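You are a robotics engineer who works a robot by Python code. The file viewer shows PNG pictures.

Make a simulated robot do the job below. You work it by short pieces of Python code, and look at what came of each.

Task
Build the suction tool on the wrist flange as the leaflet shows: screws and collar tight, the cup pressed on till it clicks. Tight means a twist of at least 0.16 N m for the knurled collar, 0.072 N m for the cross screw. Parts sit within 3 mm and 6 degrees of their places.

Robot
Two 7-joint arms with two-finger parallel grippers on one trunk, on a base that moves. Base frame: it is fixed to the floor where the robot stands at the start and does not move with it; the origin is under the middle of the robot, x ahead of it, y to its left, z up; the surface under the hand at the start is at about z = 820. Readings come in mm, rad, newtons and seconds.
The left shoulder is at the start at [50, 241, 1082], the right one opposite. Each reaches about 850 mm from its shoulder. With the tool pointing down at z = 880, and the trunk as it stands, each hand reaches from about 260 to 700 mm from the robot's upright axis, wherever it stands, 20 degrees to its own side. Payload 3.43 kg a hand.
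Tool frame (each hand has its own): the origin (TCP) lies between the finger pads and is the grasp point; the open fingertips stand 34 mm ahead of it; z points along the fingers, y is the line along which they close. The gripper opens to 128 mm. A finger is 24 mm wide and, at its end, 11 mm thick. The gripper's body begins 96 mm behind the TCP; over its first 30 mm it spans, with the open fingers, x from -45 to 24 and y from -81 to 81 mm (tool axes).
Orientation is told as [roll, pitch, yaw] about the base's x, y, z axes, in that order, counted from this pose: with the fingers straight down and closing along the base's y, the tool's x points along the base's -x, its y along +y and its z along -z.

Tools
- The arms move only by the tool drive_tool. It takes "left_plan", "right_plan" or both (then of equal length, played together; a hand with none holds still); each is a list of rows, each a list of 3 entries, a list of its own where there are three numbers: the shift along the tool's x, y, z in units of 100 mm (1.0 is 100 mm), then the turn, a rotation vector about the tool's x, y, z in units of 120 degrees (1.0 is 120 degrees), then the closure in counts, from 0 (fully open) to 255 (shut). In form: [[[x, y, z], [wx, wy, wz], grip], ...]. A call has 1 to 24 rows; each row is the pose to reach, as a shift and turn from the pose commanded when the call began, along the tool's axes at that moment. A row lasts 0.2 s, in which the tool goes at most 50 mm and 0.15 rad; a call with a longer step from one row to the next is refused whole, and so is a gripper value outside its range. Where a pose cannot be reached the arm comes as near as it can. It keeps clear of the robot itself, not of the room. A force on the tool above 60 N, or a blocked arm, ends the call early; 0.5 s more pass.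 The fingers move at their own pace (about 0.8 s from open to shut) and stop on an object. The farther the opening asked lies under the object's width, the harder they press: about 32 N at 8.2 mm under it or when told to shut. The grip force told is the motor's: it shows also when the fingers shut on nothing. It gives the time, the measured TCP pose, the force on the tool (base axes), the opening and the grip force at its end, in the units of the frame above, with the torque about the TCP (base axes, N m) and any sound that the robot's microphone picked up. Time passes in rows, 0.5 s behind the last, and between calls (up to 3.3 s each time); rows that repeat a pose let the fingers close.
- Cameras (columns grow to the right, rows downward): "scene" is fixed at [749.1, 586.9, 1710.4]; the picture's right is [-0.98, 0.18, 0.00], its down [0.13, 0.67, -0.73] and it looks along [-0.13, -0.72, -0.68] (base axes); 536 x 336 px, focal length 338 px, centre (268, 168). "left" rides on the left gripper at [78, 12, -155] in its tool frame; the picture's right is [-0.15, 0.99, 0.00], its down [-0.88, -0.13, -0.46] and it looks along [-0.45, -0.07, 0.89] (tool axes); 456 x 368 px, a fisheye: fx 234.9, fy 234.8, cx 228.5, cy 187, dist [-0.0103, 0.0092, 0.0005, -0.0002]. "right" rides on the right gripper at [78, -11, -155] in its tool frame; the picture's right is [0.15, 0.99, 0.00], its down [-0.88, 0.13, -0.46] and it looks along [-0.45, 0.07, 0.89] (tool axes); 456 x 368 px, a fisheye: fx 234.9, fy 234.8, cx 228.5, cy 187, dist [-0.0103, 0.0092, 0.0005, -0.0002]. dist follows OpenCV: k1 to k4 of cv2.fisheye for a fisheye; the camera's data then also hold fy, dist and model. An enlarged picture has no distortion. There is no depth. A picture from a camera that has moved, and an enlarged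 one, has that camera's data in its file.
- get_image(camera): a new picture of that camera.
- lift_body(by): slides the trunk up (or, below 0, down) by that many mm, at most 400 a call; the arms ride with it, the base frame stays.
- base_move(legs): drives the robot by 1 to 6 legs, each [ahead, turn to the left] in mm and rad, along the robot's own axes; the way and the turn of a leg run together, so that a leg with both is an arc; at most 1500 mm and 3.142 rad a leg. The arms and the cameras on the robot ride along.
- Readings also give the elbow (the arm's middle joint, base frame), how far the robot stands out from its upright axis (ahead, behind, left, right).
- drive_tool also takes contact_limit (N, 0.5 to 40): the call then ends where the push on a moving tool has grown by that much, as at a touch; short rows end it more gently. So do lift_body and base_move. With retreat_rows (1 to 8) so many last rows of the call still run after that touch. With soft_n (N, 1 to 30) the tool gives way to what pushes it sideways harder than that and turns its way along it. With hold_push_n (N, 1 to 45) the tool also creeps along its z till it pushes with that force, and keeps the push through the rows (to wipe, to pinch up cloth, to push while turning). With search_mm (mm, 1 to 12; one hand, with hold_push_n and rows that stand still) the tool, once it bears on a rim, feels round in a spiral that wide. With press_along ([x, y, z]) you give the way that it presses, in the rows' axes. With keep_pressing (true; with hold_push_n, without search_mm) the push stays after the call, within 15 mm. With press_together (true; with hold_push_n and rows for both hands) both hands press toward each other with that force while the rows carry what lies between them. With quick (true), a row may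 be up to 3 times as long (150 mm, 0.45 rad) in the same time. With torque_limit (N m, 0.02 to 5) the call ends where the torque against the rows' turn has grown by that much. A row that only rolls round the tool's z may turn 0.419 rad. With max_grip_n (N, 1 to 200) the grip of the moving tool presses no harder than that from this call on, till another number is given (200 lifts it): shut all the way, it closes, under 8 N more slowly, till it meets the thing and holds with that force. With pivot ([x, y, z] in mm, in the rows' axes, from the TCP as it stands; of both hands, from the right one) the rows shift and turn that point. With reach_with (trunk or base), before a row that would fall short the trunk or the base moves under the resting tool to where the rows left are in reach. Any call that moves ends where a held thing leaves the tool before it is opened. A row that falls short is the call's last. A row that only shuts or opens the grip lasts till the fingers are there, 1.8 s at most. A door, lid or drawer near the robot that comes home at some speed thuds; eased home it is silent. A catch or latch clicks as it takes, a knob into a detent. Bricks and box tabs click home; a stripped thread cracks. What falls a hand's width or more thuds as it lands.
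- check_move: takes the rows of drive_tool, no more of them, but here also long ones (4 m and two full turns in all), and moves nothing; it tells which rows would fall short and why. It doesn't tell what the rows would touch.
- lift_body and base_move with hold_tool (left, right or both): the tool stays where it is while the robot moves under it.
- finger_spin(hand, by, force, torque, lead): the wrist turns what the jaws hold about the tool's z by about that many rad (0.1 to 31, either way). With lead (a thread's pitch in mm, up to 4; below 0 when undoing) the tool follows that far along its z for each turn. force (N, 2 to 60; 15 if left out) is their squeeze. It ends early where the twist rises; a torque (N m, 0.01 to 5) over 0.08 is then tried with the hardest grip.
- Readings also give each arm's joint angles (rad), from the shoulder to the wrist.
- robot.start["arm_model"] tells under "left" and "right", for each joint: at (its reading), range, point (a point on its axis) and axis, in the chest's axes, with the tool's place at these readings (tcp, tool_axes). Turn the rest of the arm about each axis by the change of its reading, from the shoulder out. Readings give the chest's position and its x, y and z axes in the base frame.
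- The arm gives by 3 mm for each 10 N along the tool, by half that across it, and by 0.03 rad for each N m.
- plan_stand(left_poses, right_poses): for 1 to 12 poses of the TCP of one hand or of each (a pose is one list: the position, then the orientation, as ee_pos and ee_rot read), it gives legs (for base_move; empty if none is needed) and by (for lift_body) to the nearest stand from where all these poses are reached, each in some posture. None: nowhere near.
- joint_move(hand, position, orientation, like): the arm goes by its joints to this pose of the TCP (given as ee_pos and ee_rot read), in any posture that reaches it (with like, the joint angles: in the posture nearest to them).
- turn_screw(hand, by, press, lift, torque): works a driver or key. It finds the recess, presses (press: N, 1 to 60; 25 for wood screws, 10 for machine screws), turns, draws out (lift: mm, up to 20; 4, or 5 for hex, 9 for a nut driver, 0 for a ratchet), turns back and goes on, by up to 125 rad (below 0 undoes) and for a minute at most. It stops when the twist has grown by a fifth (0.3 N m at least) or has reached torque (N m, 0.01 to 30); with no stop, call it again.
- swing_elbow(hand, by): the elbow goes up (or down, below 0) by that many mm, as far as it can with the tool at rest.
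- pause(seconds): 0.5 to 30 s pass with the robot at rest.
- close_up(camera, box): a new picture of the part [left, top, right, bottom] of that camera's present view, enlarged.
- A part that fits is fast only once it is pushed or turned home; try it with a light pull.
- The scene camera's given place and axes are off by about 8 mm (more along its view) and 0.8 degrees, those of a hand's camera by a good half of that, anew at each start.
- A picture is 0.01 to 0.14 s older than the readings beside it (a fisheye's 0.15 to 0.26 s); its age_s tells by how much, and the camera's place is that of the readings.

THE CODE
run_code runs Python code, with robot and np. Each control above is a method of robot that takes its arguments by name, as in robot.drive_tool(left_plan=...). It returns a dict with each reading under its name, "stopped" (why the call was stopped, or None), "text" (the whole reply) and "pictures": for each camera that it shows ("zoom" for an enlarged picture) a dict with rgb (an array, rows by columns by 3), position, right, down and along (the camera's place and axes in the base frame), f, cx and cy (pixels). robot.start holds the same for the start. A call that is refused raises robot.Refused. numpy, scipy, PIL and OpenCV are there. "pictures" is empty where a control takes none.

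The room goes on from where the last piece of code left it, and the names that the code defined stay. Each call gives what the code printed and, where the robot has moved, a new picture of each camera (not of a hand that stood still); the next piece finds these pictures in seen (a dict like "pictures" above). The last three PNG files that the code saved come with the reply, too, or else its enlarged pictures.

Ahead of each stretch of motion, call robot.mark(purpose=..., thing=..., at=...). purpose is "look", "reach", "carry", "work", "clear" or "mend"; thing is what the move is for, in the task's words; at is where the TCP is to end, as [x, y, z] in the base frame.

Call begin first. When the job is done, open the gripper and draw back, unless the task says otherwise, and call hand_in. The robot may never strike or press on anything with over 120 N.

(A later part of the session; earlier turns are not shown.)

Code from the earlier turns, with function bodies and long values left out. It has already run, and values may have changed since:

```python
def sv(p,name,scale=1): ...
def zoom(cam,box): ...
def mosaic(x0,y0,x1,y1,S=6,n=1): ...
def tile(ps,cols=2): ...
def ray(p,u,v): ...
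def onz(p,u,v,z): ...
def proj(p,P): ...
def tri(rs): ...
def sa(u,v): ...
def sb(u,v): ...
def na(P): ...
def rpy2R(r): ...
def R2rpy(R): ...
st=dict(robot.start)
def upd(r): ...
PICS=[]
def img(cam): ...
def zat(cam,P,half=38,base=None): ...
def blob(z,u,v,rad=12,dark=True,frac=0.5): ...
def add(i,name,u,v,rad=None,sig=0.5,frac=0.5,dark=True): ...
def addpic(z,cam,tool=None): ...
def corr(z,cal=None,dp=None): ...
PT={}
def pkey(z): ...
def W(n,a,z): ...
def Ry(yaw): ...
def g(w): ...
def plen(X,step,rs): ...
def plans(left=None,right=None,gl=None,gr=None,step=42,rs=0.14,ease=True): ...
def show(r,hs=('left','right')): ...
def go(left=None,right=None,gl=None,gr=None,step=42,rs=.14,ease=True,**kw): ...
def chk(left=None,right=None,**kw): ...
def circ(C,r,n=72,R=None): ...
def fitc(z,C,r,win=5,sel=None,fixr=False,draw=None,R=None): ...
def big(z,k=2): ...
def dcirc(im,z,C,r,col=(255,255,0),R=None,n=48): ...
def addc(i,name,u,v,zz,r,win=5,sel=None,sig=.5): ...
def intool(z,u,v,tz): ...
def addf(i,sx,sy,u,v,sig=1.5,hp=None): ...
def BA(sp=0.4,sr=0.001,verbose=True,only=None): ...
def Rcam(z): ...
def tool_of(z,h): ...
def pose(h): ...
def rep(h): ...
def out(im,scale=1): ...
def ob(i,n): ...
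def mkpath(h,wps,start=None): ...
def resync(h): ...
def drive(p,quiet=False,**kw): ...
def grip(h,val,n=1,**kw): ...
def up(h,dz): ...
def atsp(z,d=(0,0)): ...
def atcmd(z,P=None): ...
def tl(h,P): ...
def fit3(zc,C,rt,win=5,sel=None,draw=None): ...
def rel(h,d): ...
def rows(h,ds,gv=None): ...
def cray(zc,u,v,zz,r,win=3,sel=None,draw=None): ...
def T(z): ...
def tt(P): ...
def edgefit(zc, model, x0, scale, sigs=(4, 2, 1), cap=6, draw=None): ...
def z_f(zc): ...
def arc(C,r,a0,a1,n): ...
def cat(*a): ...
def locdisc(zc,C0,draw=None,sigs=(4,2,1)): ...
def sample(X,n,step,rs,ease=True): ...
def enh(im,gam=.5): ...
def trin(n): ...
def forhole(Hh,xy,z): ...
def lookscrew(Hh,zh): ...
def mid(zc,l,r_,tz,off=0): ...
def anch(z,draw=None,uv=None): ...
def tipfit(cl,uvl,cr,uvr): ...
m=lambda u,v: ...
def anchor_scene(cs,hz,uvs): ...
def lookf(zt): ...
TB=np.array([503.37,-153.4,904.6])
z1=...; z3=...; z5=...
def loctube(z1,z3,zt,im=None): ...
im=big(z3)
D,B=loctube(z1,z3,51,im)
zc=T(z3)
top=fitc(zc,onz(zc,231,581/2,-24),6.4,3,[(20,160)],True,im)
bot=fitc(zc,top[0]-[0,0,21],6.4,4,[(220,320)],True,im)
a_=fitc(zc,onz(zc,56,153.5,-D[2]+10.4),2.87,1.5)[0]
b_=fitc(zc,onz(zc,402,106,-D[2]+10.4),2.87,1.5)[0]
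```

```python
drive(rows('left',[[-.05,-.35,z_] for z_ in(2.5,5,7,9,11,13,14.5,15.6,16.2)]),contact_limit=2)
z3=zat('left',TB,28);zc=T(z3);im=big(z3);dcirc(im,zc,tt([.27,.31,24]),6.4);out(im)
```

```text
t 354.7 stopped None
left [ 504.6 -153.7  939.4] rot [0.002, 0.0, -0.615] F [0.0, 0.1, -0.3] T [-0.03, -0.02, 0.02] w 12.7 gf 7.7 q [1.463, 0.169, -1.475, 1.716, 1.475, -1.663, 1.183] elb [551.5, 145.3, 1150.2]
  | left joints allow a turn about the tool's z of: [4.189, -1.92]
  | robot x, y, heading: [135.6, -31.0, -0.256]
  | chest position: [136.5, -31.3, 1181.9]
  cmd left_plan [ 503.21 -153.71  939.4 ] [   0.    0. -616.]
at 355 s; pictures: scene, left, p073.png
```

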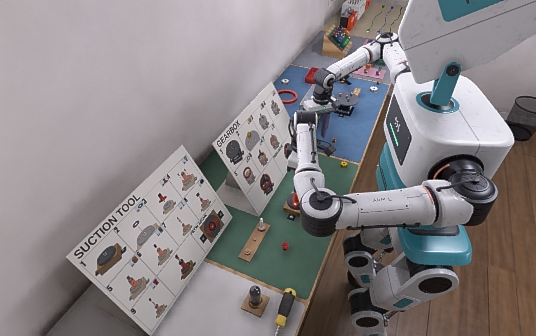

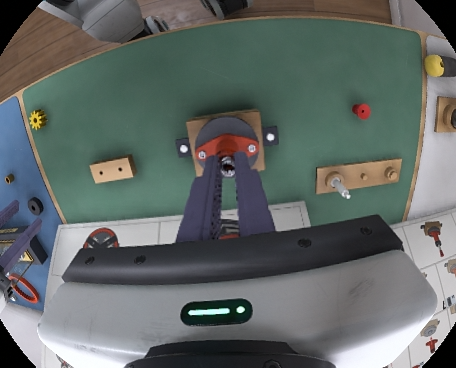

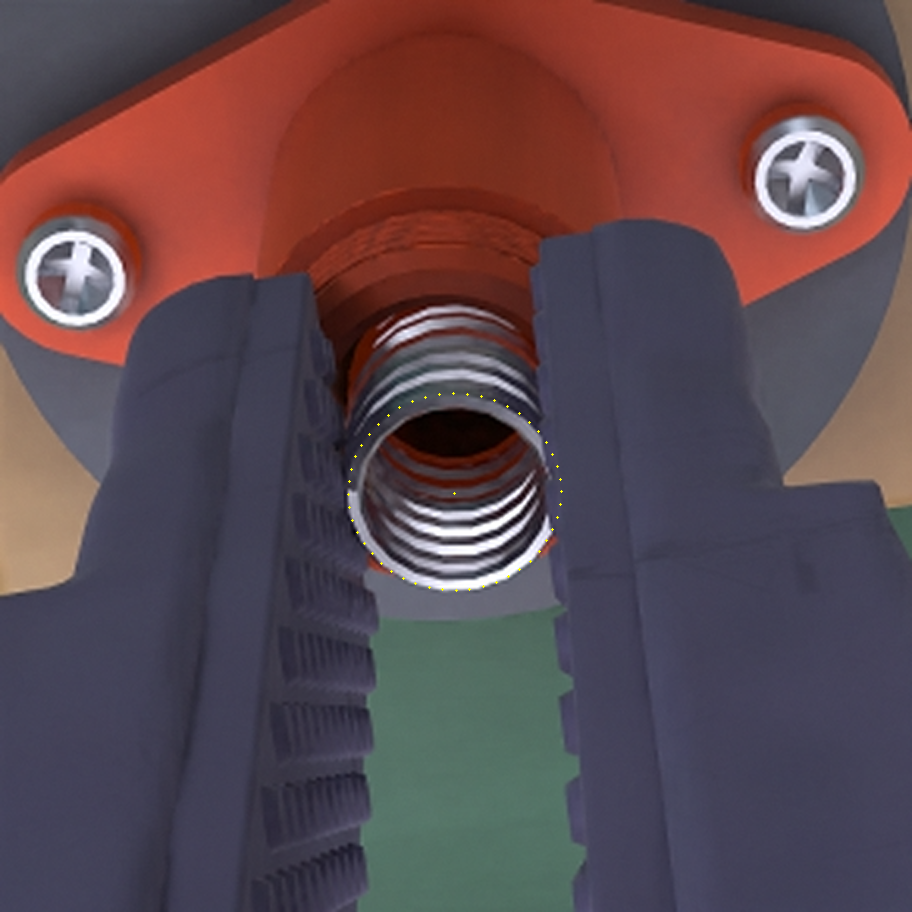

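```python
robot.mark(purpose='clear',thing='spring',at=up('left',18).tolist())
grip('left',g(24),quiet=True)
za=zat('left',TB,28)
go(left=[(up('left',18),None)],step=18,ease=False,quiet=True)
zb=zat('left',TB,28)
robot.mark(purpose='reach',thing='plunger',at=(PT['pl']+[0,0,5]).tolist())
go(left=[(W(545,245,955),None),(PT['pl']+[0,0,62],None),(PT['pl']+[0,0,40],None)],step=35)
z3=zat('left',PT['pl']-[0,0,20],35);z4=zat('scene',TB,18);z5=zat('scene',PT['pl']-[0,0,10],22);z6=zat('scene',PT['collar']+[0,0,5],20);z7=zat('left',TB,28);print([z['id'] for z in(z3,z4,z5,z6)])
out(tile([zb,z3]),2);out(tile([z4,z5,z6,z7]),1.6)
```

```text
t 358.2 stopped None
left [641.6 -78.8 915.6] rot [0.002, 0.0, -0.615] F [0.4, 0.7, -0.2] T [0.02, 0.04, -0.03] w 24.5 gf 0.0 q [1.431, 0.38, -1.47, 1.468, 1.435, -1.607, 0.724] elb [554.3, 206.8, 1145.2]
  | left joints allow a turn about the tool's z of: [3.665, -2.269]
  | robot x, y, heading: [135.6, -31.0, -0.256]
  | chest position: [136.0, -30.7, 1183.8]
  cmd left_plan [641.75 -80.42 916.87] [   0.    0. -616.]
[155, 156, 157, 158]
at 358 s; pictures: scene, left, p074.png, p075.png
```

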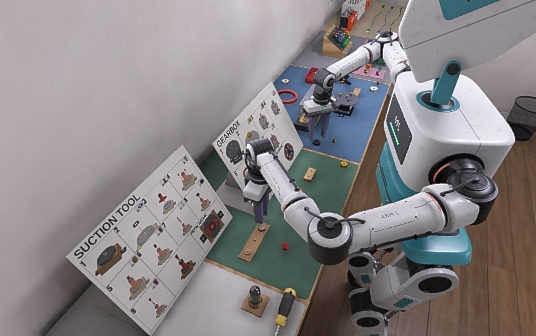

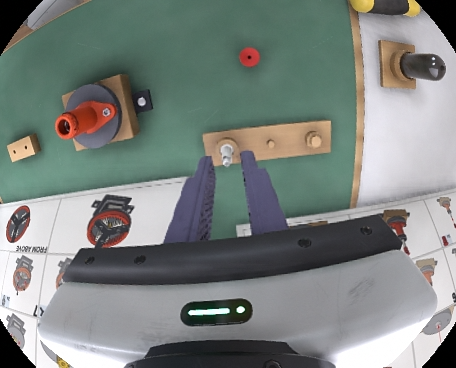

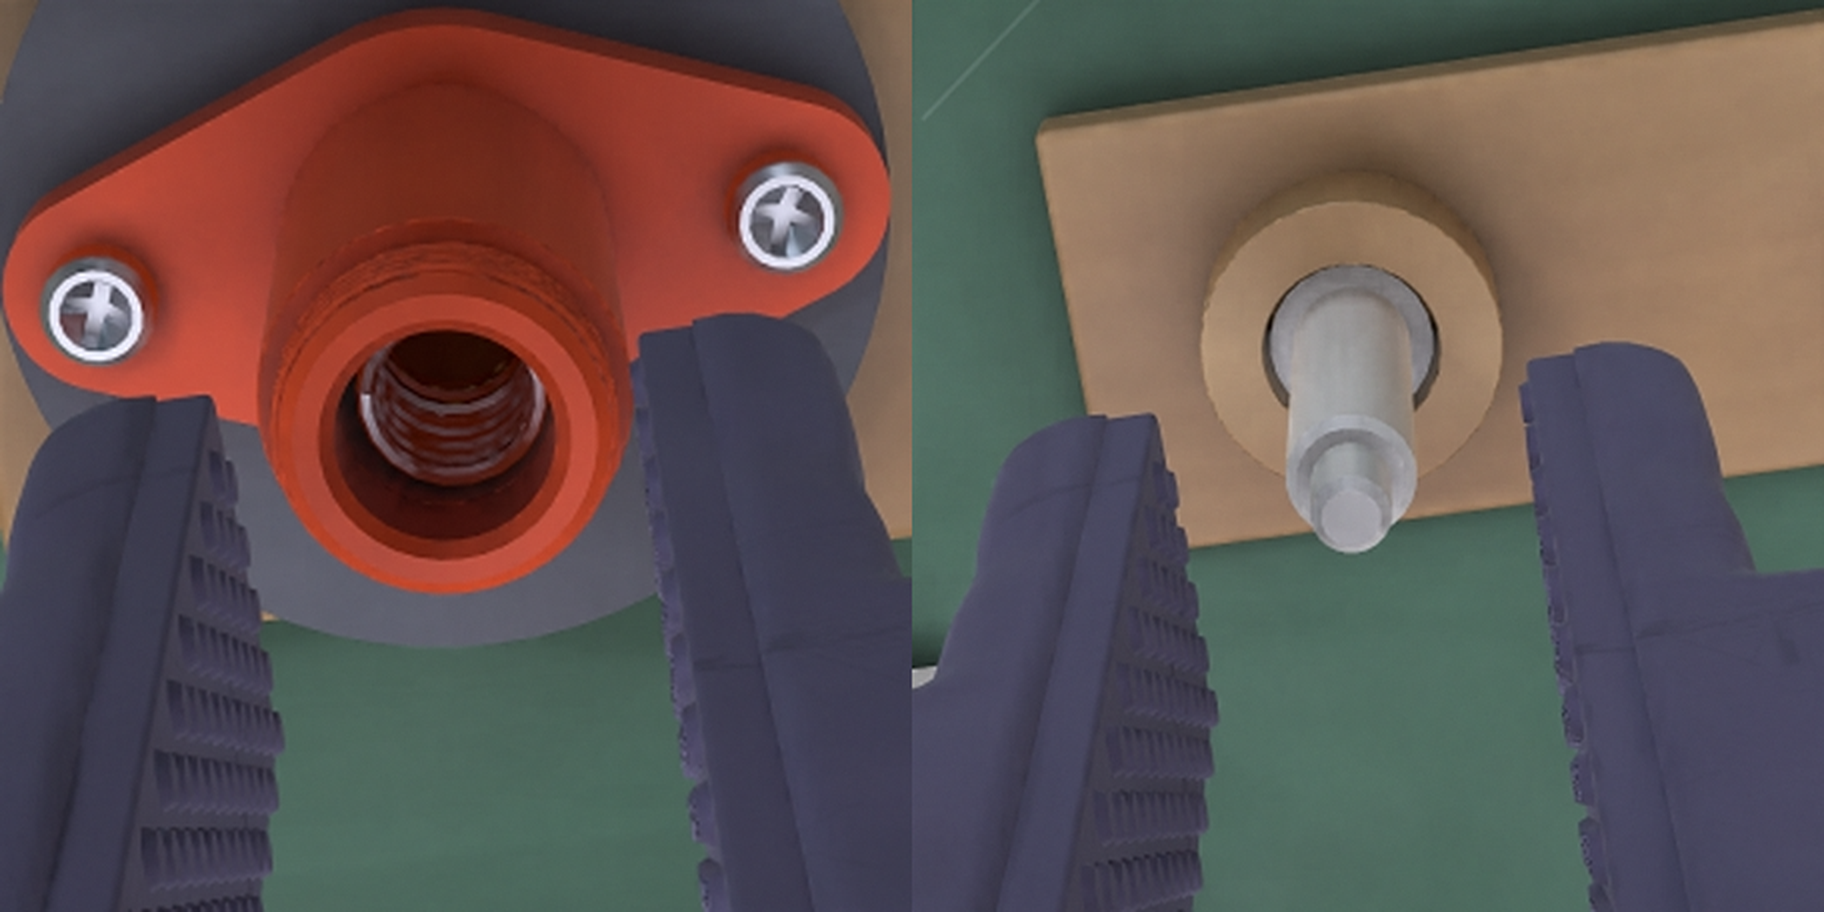

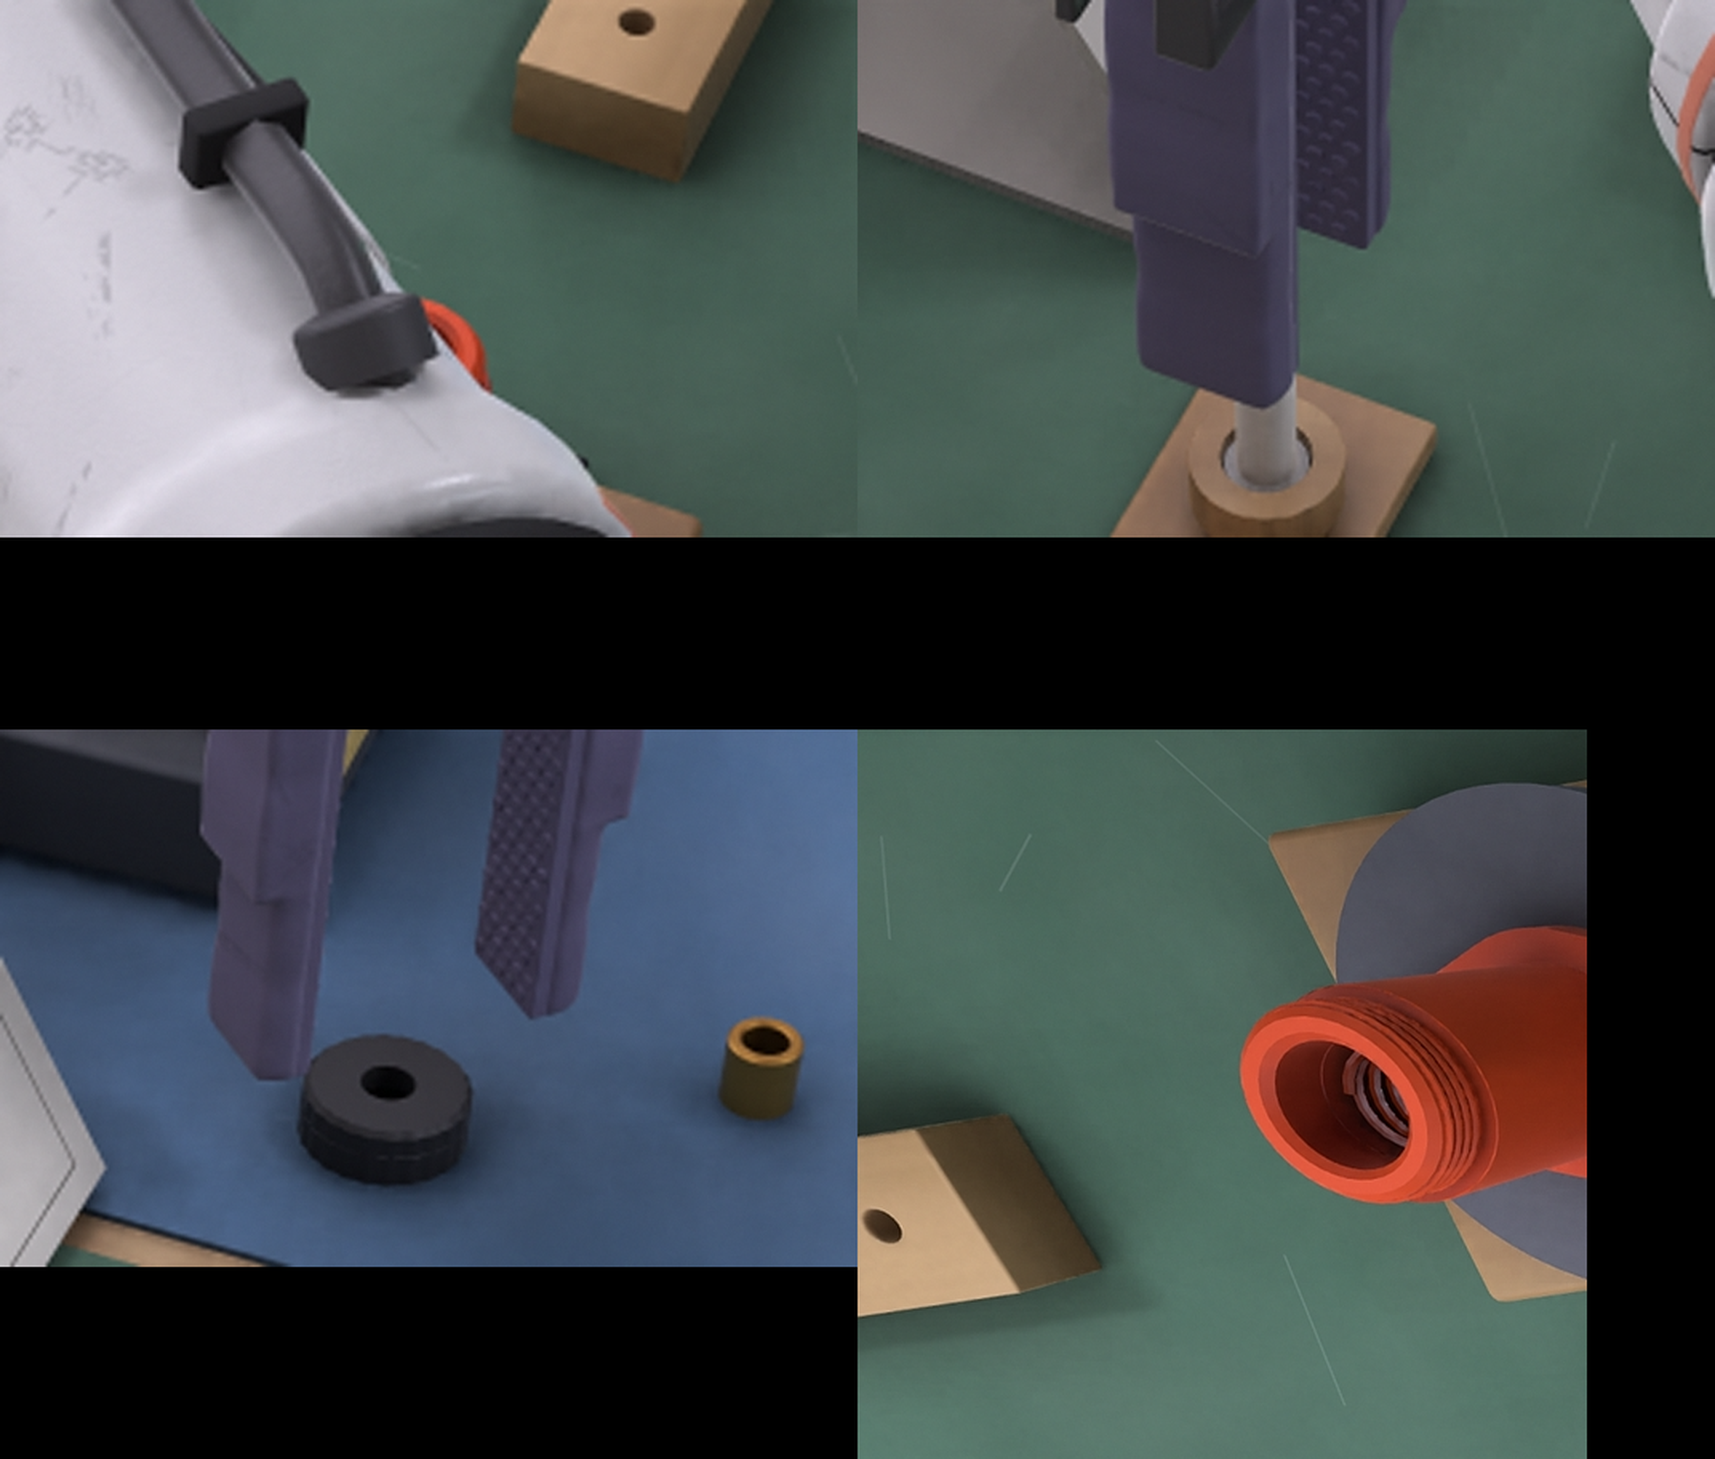

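```python
zc=T(PICS[155]);im=big(PICS[155])
zt=39.5
t_=fitc(zc,onz(zc,(1351-912)/2,517/2,-zt),2.1,1.5,draw=im);s_=fitc(zc,onz(zc,(1352-912)/2,474/2,-zt-9.5),4.75,2,[(130,200),(340,50)],draw=im);w_=fitc(zc,onz(zc,(1351-912)/2,347/2,-zt-41),12.5,2,[(120,200),(340,60)],draw=im)
print(tt(t_[0]),t_[1],tt(s_[0]),s_[1],tt(w_[0]),w_[1]);p,R=PICS[155]['tool'];print(R.T@(PT['pl']-p),tl('left',PT['pl']))
z5=zat('right',PT['collar'],50);cr=corr(z5);i2=big(z5)
cs=anchor_scene(corr(PICS[158]),z5,{(1,1):(305/1.6,(1079-730)/1.6),(1,-1):(532/1.6,(1020-730)/1.6),(-1,-1):(475/1.6,(949-730)/1.6)})
ct=tri([cray(cr,(1363-912)/2,426/2,833,5.1,3,draw=i2),cray(cs,388/1.6,(1083-730)/1.6,833,5.1,2)]);p,R=z5['tool'];print(ct,R.T@(ct[0]-p),fitc(cr,ct[0],5.1,2)[1],fitc(cr,ct[0]-[0,0,.8],15.4,2,[(0,180)],draw=i2))
for hh_ in(10,11,12,13): print(hh_,fitc(cs,ct[0]-[0,0,hh_],15.4,3,[(30,150)],True)[0])
out(tile([im,i2]))
```

```text
[-0.06 -0.81 39.5 ] 2.228393615811119 [-0.24 -0.86 49.  ] 5.067770069494148 [-0.31 -0.85 80.5 ] 12.99960605832626
[-1.76 -0.1  39.02] [-0.  0. 40.]
shift [array([-0.73, -0.34,  0.75]), array([-0.45,  0.04,  0.18]), array([-0.6 ,  0.43, -0.23])]
(array([ 333.69, -478.45,  832.04]), array([0.06, 0.06])) [-0.16 -1.24 51.84] 5.517066015440676 (array([ 334.15, -479.78,  831.24]), np.float64(15.414579125363565), np.float64(0.6898515383397661))
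10 [ 336.37 -480.41  822.04]
11 [ 334.59 -475.32  821.04]
12 [ 334.12 -476.48  820.04]
13 [ 333.68 -477.65  819.04]
at 358 s; pictures: p076.png
```

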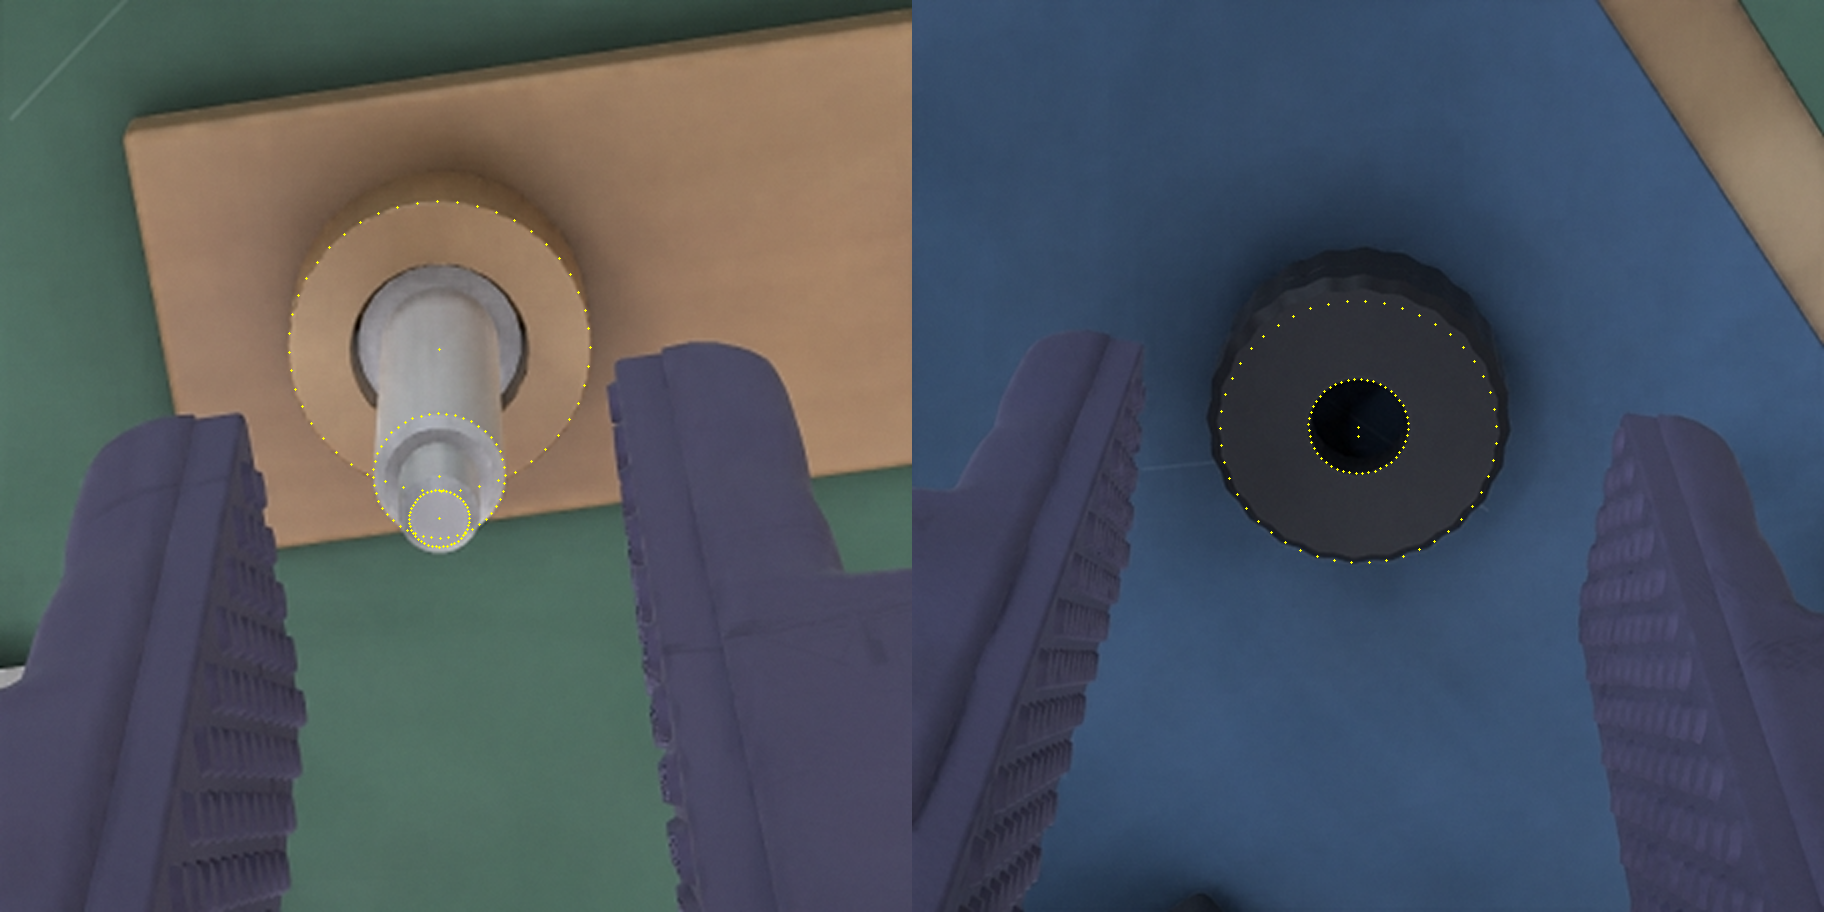

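```python
go(left=[(rel('left',[-.2,-1,10]),None),(rel('left',[-.2,-1,35]),None)],right=[(rel('right',[-.15,-1.3,10]),None),(rel('right',[-.15,-1.3,27.8]),None)],step=12)
z5=zat('right',PT['collar'],50);z6=zat('scene',PT['collar']+[0,0,5],20);print(z5['id'],z6['id'])
grip('left',255,max_grip_n=14)
if 8<st['left_gripper_width']<11.5:
    robot.mark(purpose='carry',thing='plunger',at=(TB+[0,0,47]).tolist())
    go(left=[(up('left',16),None)],step=8,ease=False,quiet=True)
    go(left=[(W(568,295,935),None),(W(535,230,985),None),(TB+[0,0,78],None),(TB+[0,0,61],None)],step=30)
    upd(robot.pause(seconds=.5))
    z1=zat('left',atsp(880),55);z3=zat('left',TB,30);print(z1['id'],z3['id'])
    out(tile([z3,z5]),2);out(z6,2)
```

```text
t 359.5 stopped None
left [641.5 -82.2 882.3] rot [0.002, 0.0, -0.615] F [-0.1, 0.1, 0.3] T [-0.02, 0.01, 0.01] w 24.5 gf 0.0 q [1.374, 0.37, -1.494, 1.447, 1.386, -1.553, 0.716] elb [549.7, 207.1, 1125.9]
right [ 333.6 -477.1  857.4] rot [-0.002, 0.004, -1.4] F [-0.1, 1.1, 0.7] T [-0.02, 0.02, 0.03] w 46.4 gf 0.1 q [1.147, 1.555, -1.485, 2.22, -1.78, 1.309, -1.309] elb [65.4, -583.3, 1177.1]
  | left joints allow a turn about the tool's z of: [3.665, -2.269]
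  | right joints allow a turn about the tool's z of: [4.189, -1.571]
  | robot x, y, heading: [135.6, -31.0, -0.256]
  | chest position: [136.0, -30.7, 1183.8]
  cmd left_plan [641.33 -81.36 881.87] [   0.    0. -616.]
  cmd right_plan [ 332.61 -478.66  856.68] [    0.     0. -1400.]
161 162
t 360.9 stopped None
left [641.5 -82.2 882. ] rot [0.002, 0.0, -0.615] F [0.3, -0.2, -0.4] T [0.01, 0.02, -0.02] w 8.5 gf 17.5 q [1.374, 0.372, -1.494, 1.447, 1.386, -1.553, 0.716] elb [549.7, 207.1, 1125.9]
  | left joints allow a turn about the tool's z of: [3.665, -2.269]
  | robot x, y, heading: [135.6, -31.0, -0.256]
  | chest position: [136.0, -30.7, 1183.8]
  cmd left_plan [641.33 -81.36 881.87] [   0.    0. -616.]
t 364.2 stopped None
left [ 502.4 -153.5  966.4] rot [0.002, 0.0, -0.615] F [0.4, 0.6, -0.3] T [0.0, -0.04, 0.01] w 8.5 gf 17.7 q [1.497, 0.166, -1.442, 1.716, 1.515, -1.7, 1.189] elb [553.7, 144.1, 1163.4]
  | left joints allow a turn about the tool's z of: [4.189, -1.745]
  | robot x, y, heading: [135.6, -31.0, -0.256]
  | chest position: [136.2, -31.4, 1185.1]
  cmd left_plan [ 503.37 -153.4   965.6 ] [   0.    0. -616.]
163 164
at 365 s; pictures: scene, right, left, p077.png, p078.png
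```

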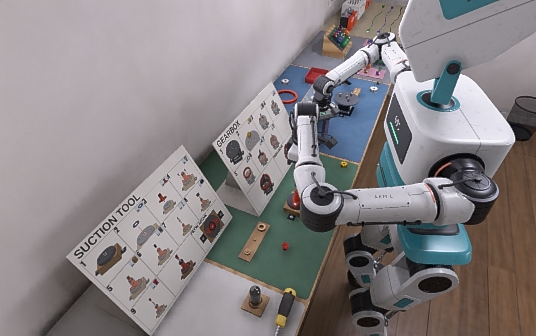

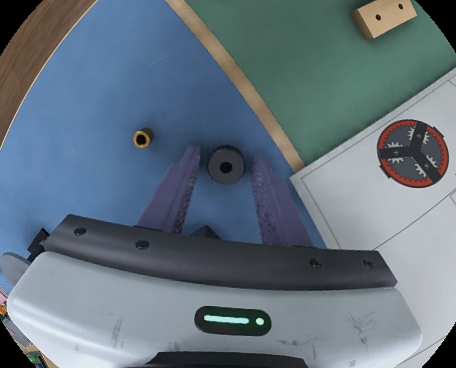

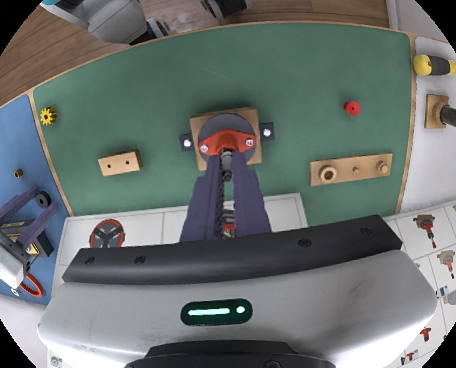

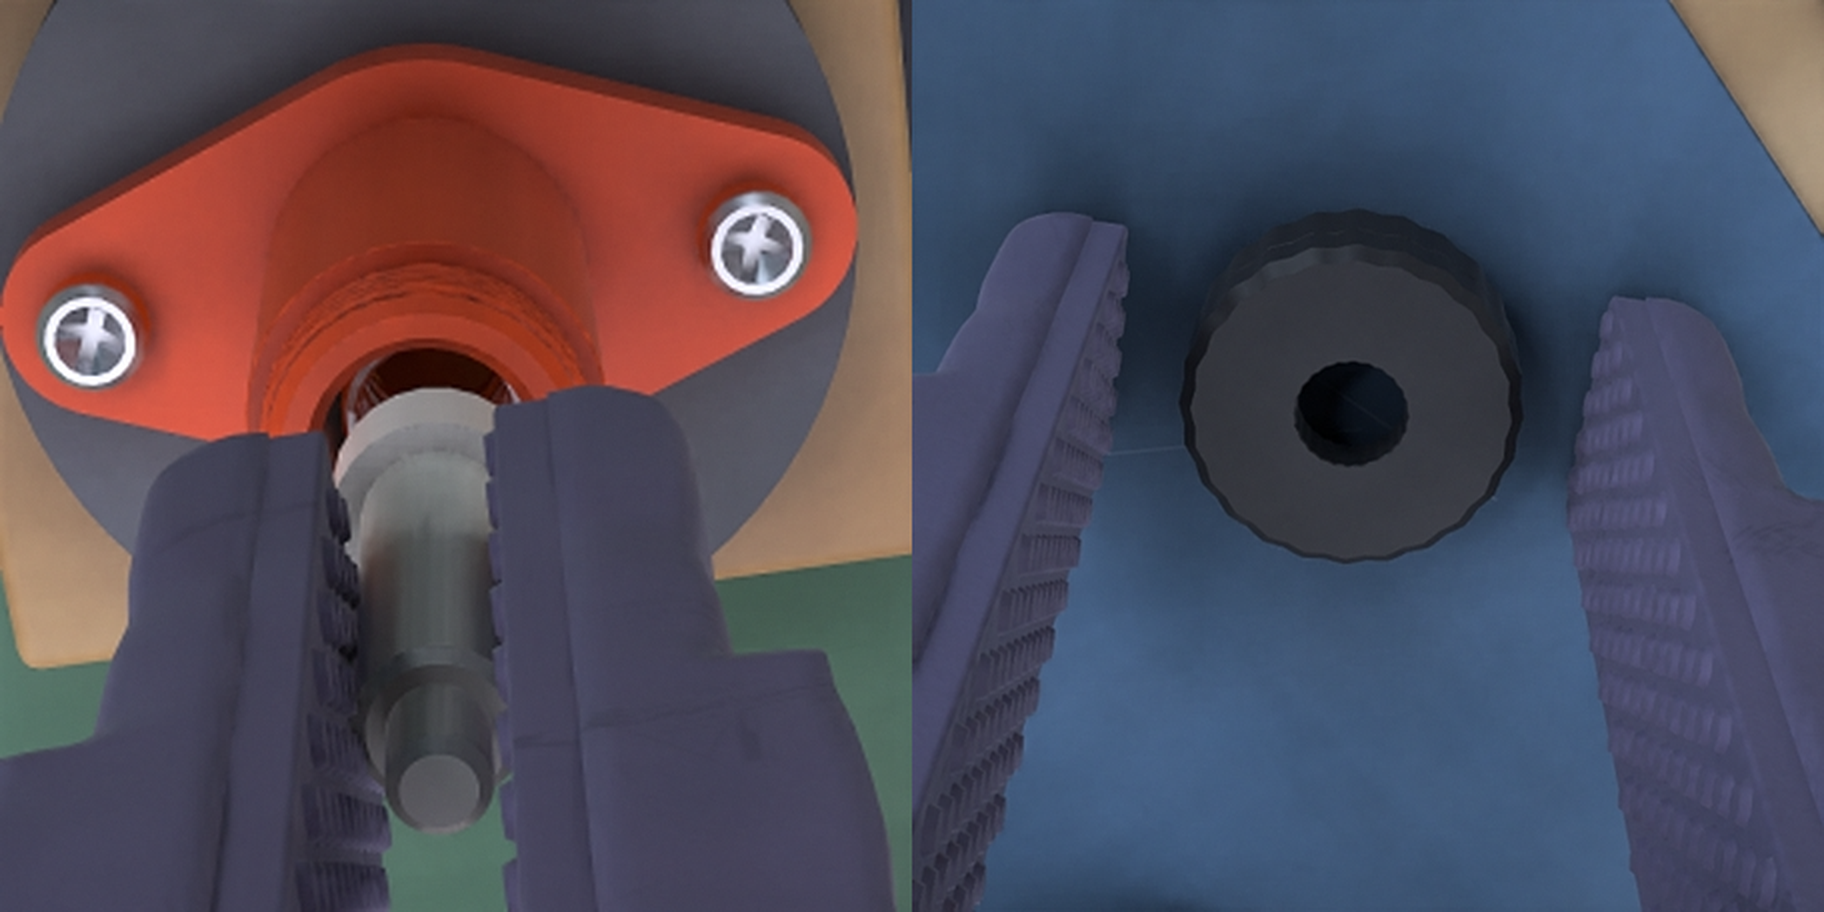

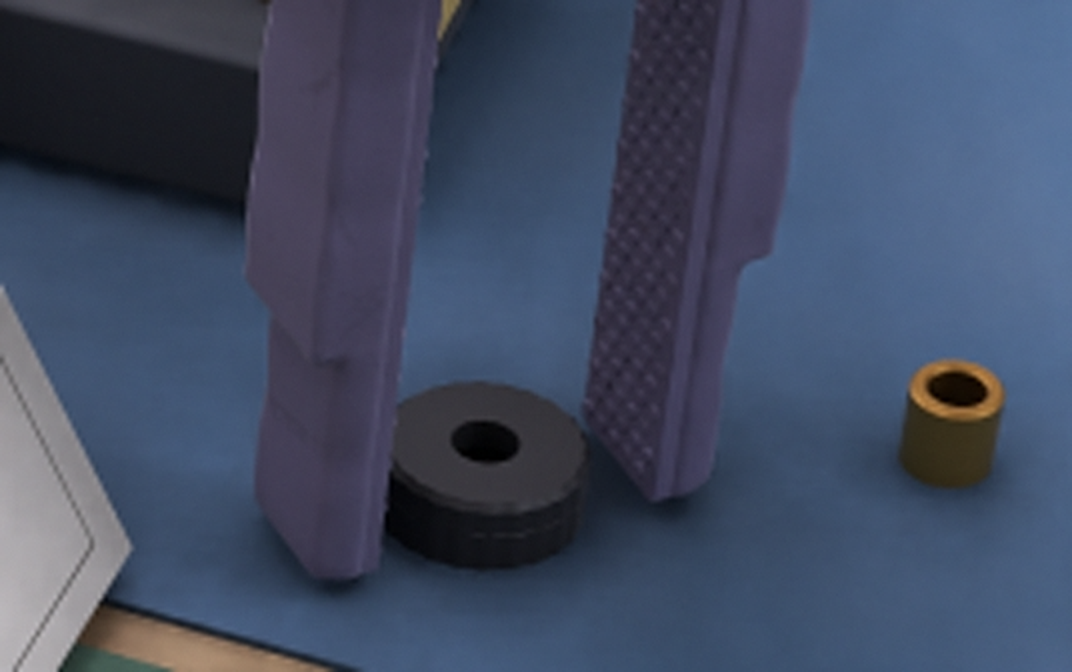

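```python
def viascrews(z,ua,ub,z0,im=None):
    zc=T(z);a_=fitc(zc,onz(zc,*ua,-z0),2.87,1.5,draw=im)[0];b_=fitc(zc,onz(zc,*ub,-z0),2.87,1.5,draw=im)[0];k=54.27/np.linalg.norm(a_-b_);o=zc['position'];return o+((a_+b_)/2-o)*k
zc=T(PICS[154]);M=viascrews(PICS[154],(48,158.5),(393,111),92);print('ref',tt(M),tt(fitc(zc,M+[0,0,38.6],7.48,4,[(30,150),(230,310)])[0]))
zc=T(z3);im=big(z3);M=viascrews(z3,(45,170.5),(379,125),100,im);print('screws',tt(M),'disc',tt(locdisc(T(z1),M-[0,0,10.4],None,(2,1))[0]))
B=fitc(zc,M+[0,0,38.6],7.48,3,[(195,325)],True,im);print('bore',tt(B[0]),B[2])
t_=fitc(zc,onz(zc,220,789/2,-4.5),2.23,1.5,draw=im);print('top',tt(t_[0]),t_[1])
hb=fitc(zc,t_[0]-[0,0,50],7,5,[(205,300)],True,im);print('head foot',tt(hb[0]),hb[2])
sh_=fitc(zc,t_[0]-[0,0,44.5],5.05,4,[(205,310)],True,im);print('shaft root',tt(sh_[0]),sh_[2])
out(im)
```

```text
ref [ 0.62 -0.53 90.68] [ 0.71 -0.16 52.08]
screws [ -0.14  -0.85 100.94] disc [  0.16  -0.8  109.75]
bore [ 0.05 -0.46 62.34] 0.2235654321453716
top [0.33 0.2  4.5 ] 2.2201657378402735
head foot [ 0.17  0.22 54.5 ] 0.2303572190313693
shaft root [-0.52  0.09 49.  ] 0.16131163527922024
at 365 s; pictures: p079.png
```

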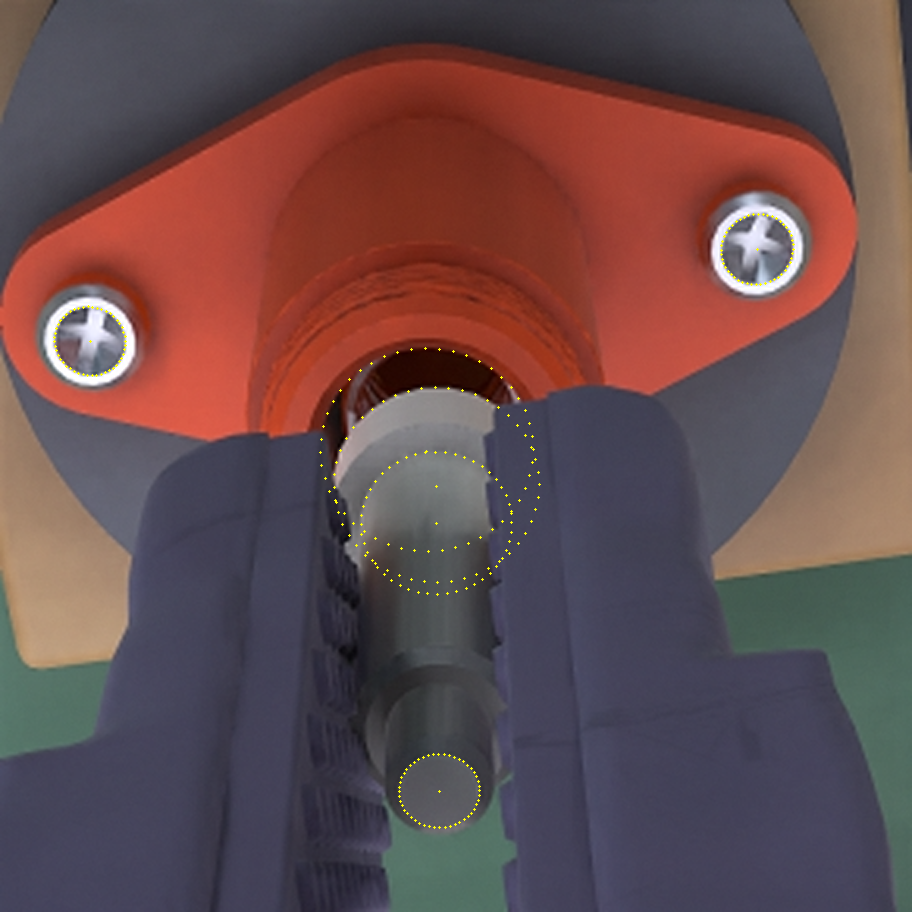

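```python
zb4=st['left_ee_pos'][2]
drive(rows('left',[[-.15,-.65,z_] for z_ in(2,4,5.5,7,8.5,10,11.5,12.7,13.7,14.5,15.2,15.9,16.5)]),contact_limit=2)
z3=zat('left',TB,32);print(z3['id'],zb4-st['left_ee_pos'][2]);zc=T(z3);im=big(z3);dcirc(im,zc,tt([.33,.2,4.5]),2.22);out(im)
```

```text
t 367.7 stopped stopped in row 13 (left hand): the force on the tool changed by as much as was asked; the commanded pose now lies on the row's line, as far along as the tool got
left [ 503.1 -154.5  951.6] rot [0.002, 0.0, -0.615] F [0.0, 0.6, 0.3] T [0.01, 0.05, 0.01] w 8.5 gf 17.2 q [1.473, 0.168, -1.461, 1.716, 1.487, -1.677, 1.185] elb [551.2, 142.2, 1157.6]
  | left joints allow a turn about the tool's z of: [4.189, -1.745]
  | robot x, y, heading: [135.6, -31.0, -0.256]
  | chest position: [136.1, -31.3, 1185.1]
  | stopped in row 13 (left hand): the force on the tool changed by as much as was asked; the commanded pose now lies on the row's line, as far along as the tool got
  cmd left_plan [ 502.91 -154.17  951.41] [   1.51   -0.56 -614.4 ]
165 15.100000000000023
at 368 s; pictures: scene, left, p080.png
```

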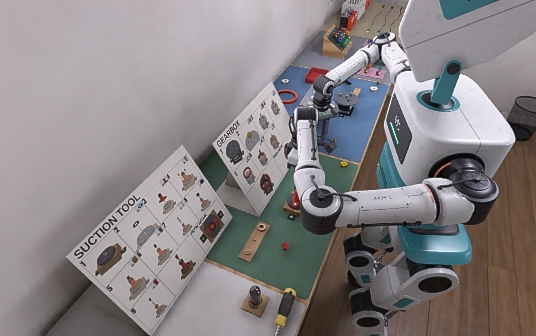

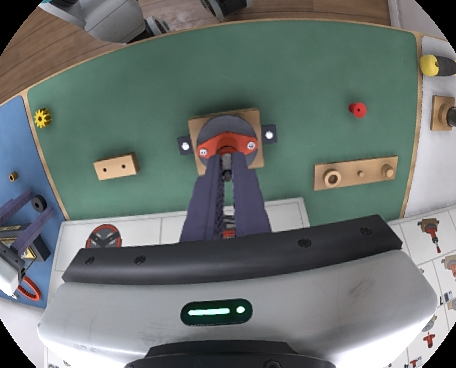

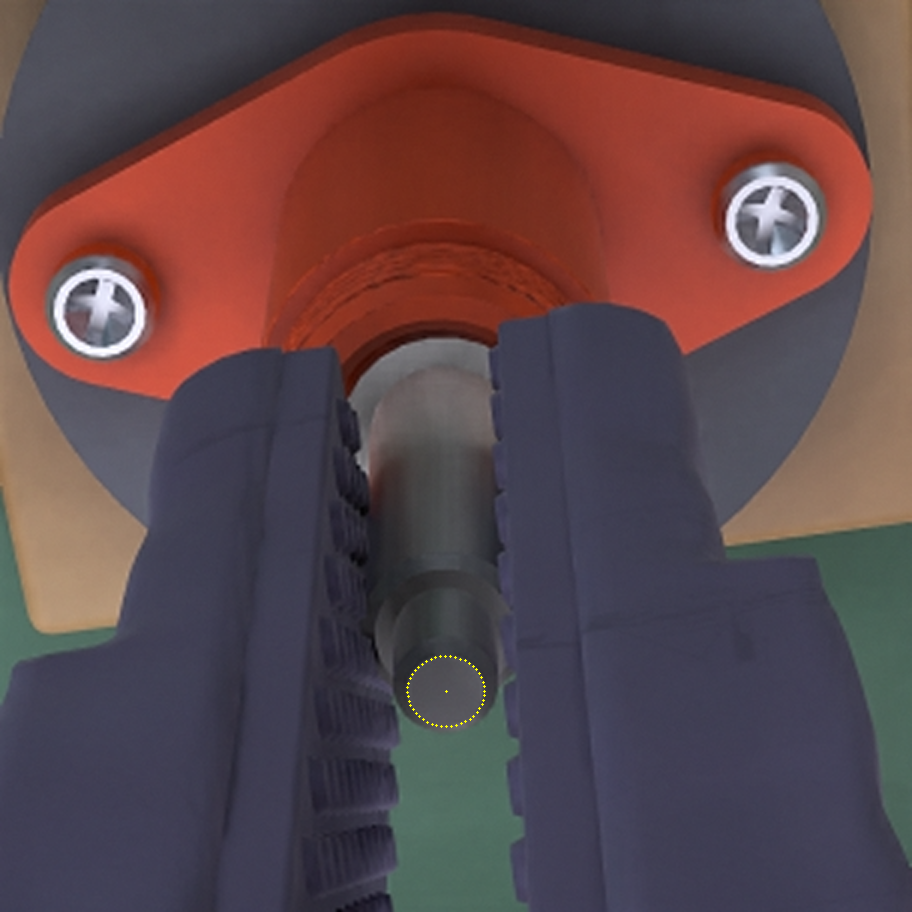

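```python
PK=W(478,405,965)
robot.mark(purpose='clear',thing='plunger',at=PK.tolist())
grip('left',g(28),quiet=True)
go(left=[(up('left',42),None)],step=21,ease=False,quiet=True)
za=zat('left',TB+[0,0,15],35)
go(left=[(W(495,240,995),None),(PK,Ry(-.72))],step=42,gl=g(34))
zb=zat('left',TB+[0,0,15],30);z5=zat('right',PT['collar'],50);z6=zat('scene',PT['collar']+[0,0,5],20);z7=zat('scene',TB+[0,0,15],22);z8=zat('left',PT['cup'],25);print([z['id'] for z in(za,zb,z5,z6,z7,z8)])
zc=T(z5)
for zz in(23,24,25): c_=fitc(zc,tt([0,0,zz]),5.5,4);print(tt(c_[0]),c_[1:])
out(tile([za,zb,z8,z5,z6,z7],3),1.18)
```

```text
t 371.3 stopped None
left [625.4  56.  963.2] rot [0.001, -0.002, -0.722] F [-0.3, 0.0, -0.5] T [-0.02, -0.02, -0.02] w 33.7 gf 0.0 q [1.447, 0.813, -1.361, 1.841, 1.518, -1.709, 0.555] elb [521.6, 337.0, 1159.3]
  | left joints allow a turn about the tool's z of: [3.491, -2.443]
  | robot x, y, heading: [135.6, -31.0, -0.256]
  | chest position: [135.4, -31.4, 1182.5]
  cmd left_plan [623.88  57.32 965.  ] [   0.    0. -720.]
[166, 167, 168, 169, 170, 171]
[ 0.13  0.17 23.  ] (np.float64(5.5119187375291325), np.float64(0.24430407535944776))
[-0.29  0.22 24.  ] (np.float64(5.541970524112541), np.float64(0.24039541658017632))
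[-0.71  0.27 25.  ] (np.float64(5.571063407441517), np.float64(0.24430430108246204))
at 371 s; pictures: scene, left, p081.png
```

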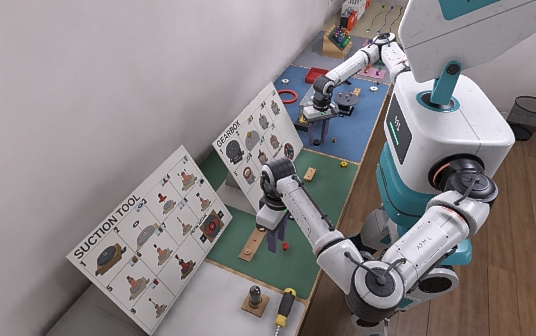

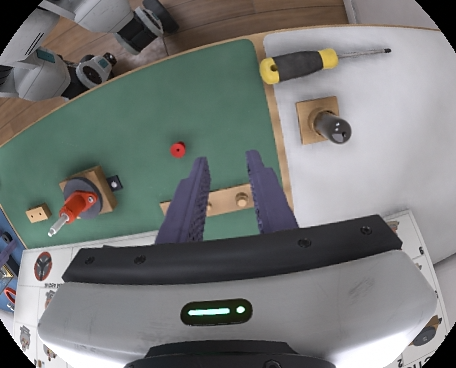

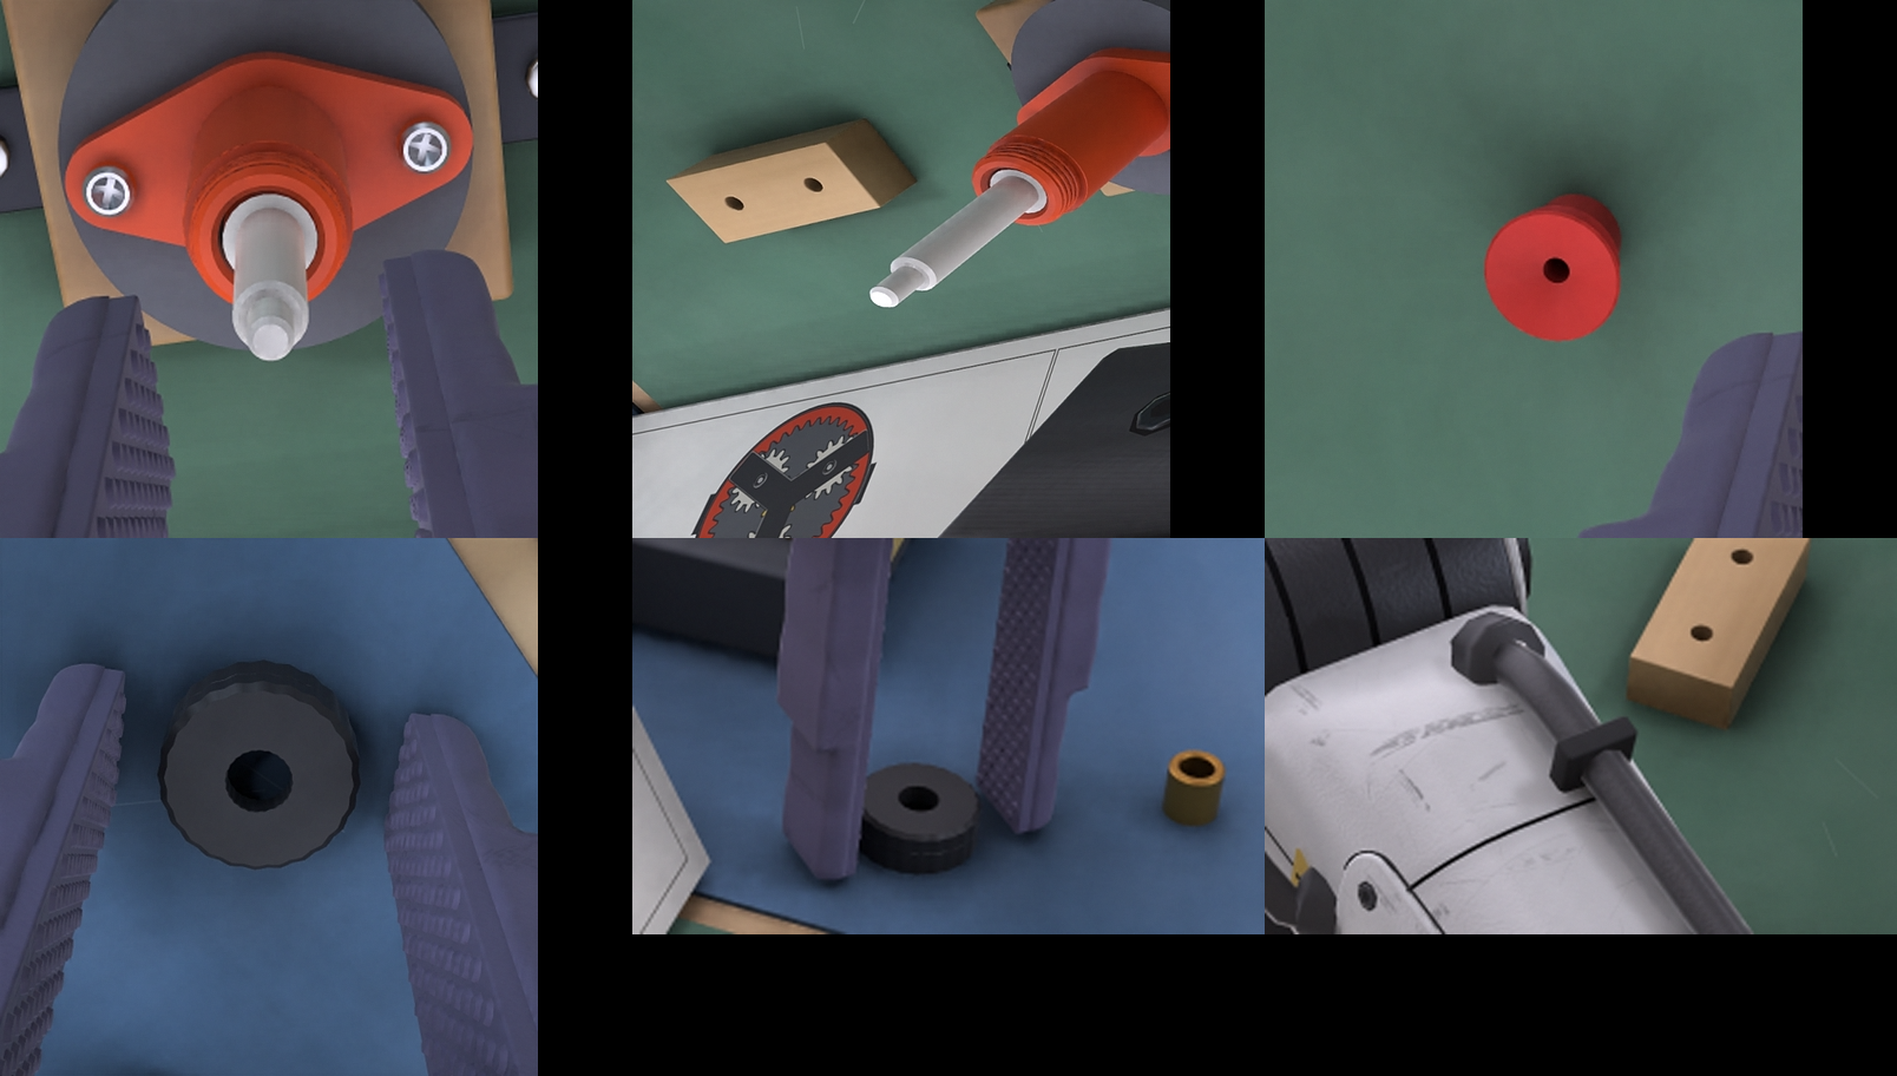

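```python
grip('right',255,max_grip_n=20)
if 29<st['right_gripper_width']<35:
    robot.mark(purpose='carry',thing='knurled collar',at=(TB+[0,0,34]).tolist())
    go(right=[(up('right',60),None),(W(535,-150,965),None),(W(505,100,1010),None),(TB+[0,0,104],None),(TB+[0,0,85],None)],step=42)
    upd(robot.pause(seconds=.5))
    z1=zat('right',atsp(900),55);z3=zat('right',TB+[0,0,45],32);z4=zat('left',TB+[0,0,30],30);print(z1['id'],z3['id'],z4['id'])
    out(tile([z1,z4]),2);out(enh(z3['rgb'],.7),2)
```

```text
t 372.4 stopped None
right [ 333.5 -477.2  857.3] rot [-0.002, 0.004, -1.4] F [0.0, -0.4, 0.2] T [0.02, 0.01, -0.02] w 31.9 gf 19.5 q [1.15, 1.557, -1.489, 2.222, -1.78, 1.309, -1.309] elb [68.5, -583.1, 1173.6]
  | right joints allow a turn about the tool's z of: [4.189, -1.571]
  | robot x, y, heading: [135.6, -31.0, -0.256]
  | chest position: [135.4, -31.3, 1182.5]
  cmd right_plan [ 332.61 -478.66  856.68] [    0.     0. -1400.]
t 375.7 stopped None
right [ 505.1 -152.   990.1] rot [-0.002, 0.004, -1.402] F [-0.2, 0.3, 0.3] T [-0.01, 0.02, 0.0] w 32.2 gf 17.9 q [1.564, 0.318, -1.433, 1.824, -1.538, 1.702, -0.492] elb [390.1, -430.4, 1182.8]
  | right joints allow a turn about the tool's z of: [3.491, -2.443]
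  | robot x, y, heading: [135.6, -31.0, -0.256]
  | chest position: [135.1, -31.6, 1184.0]
  cmd right_plan [ 503.37 -153.4   989.6 ] [    0.     0. -1400.]
172 173 174
at 376 s; pictures: scene, right, p082.png, p083.png
```

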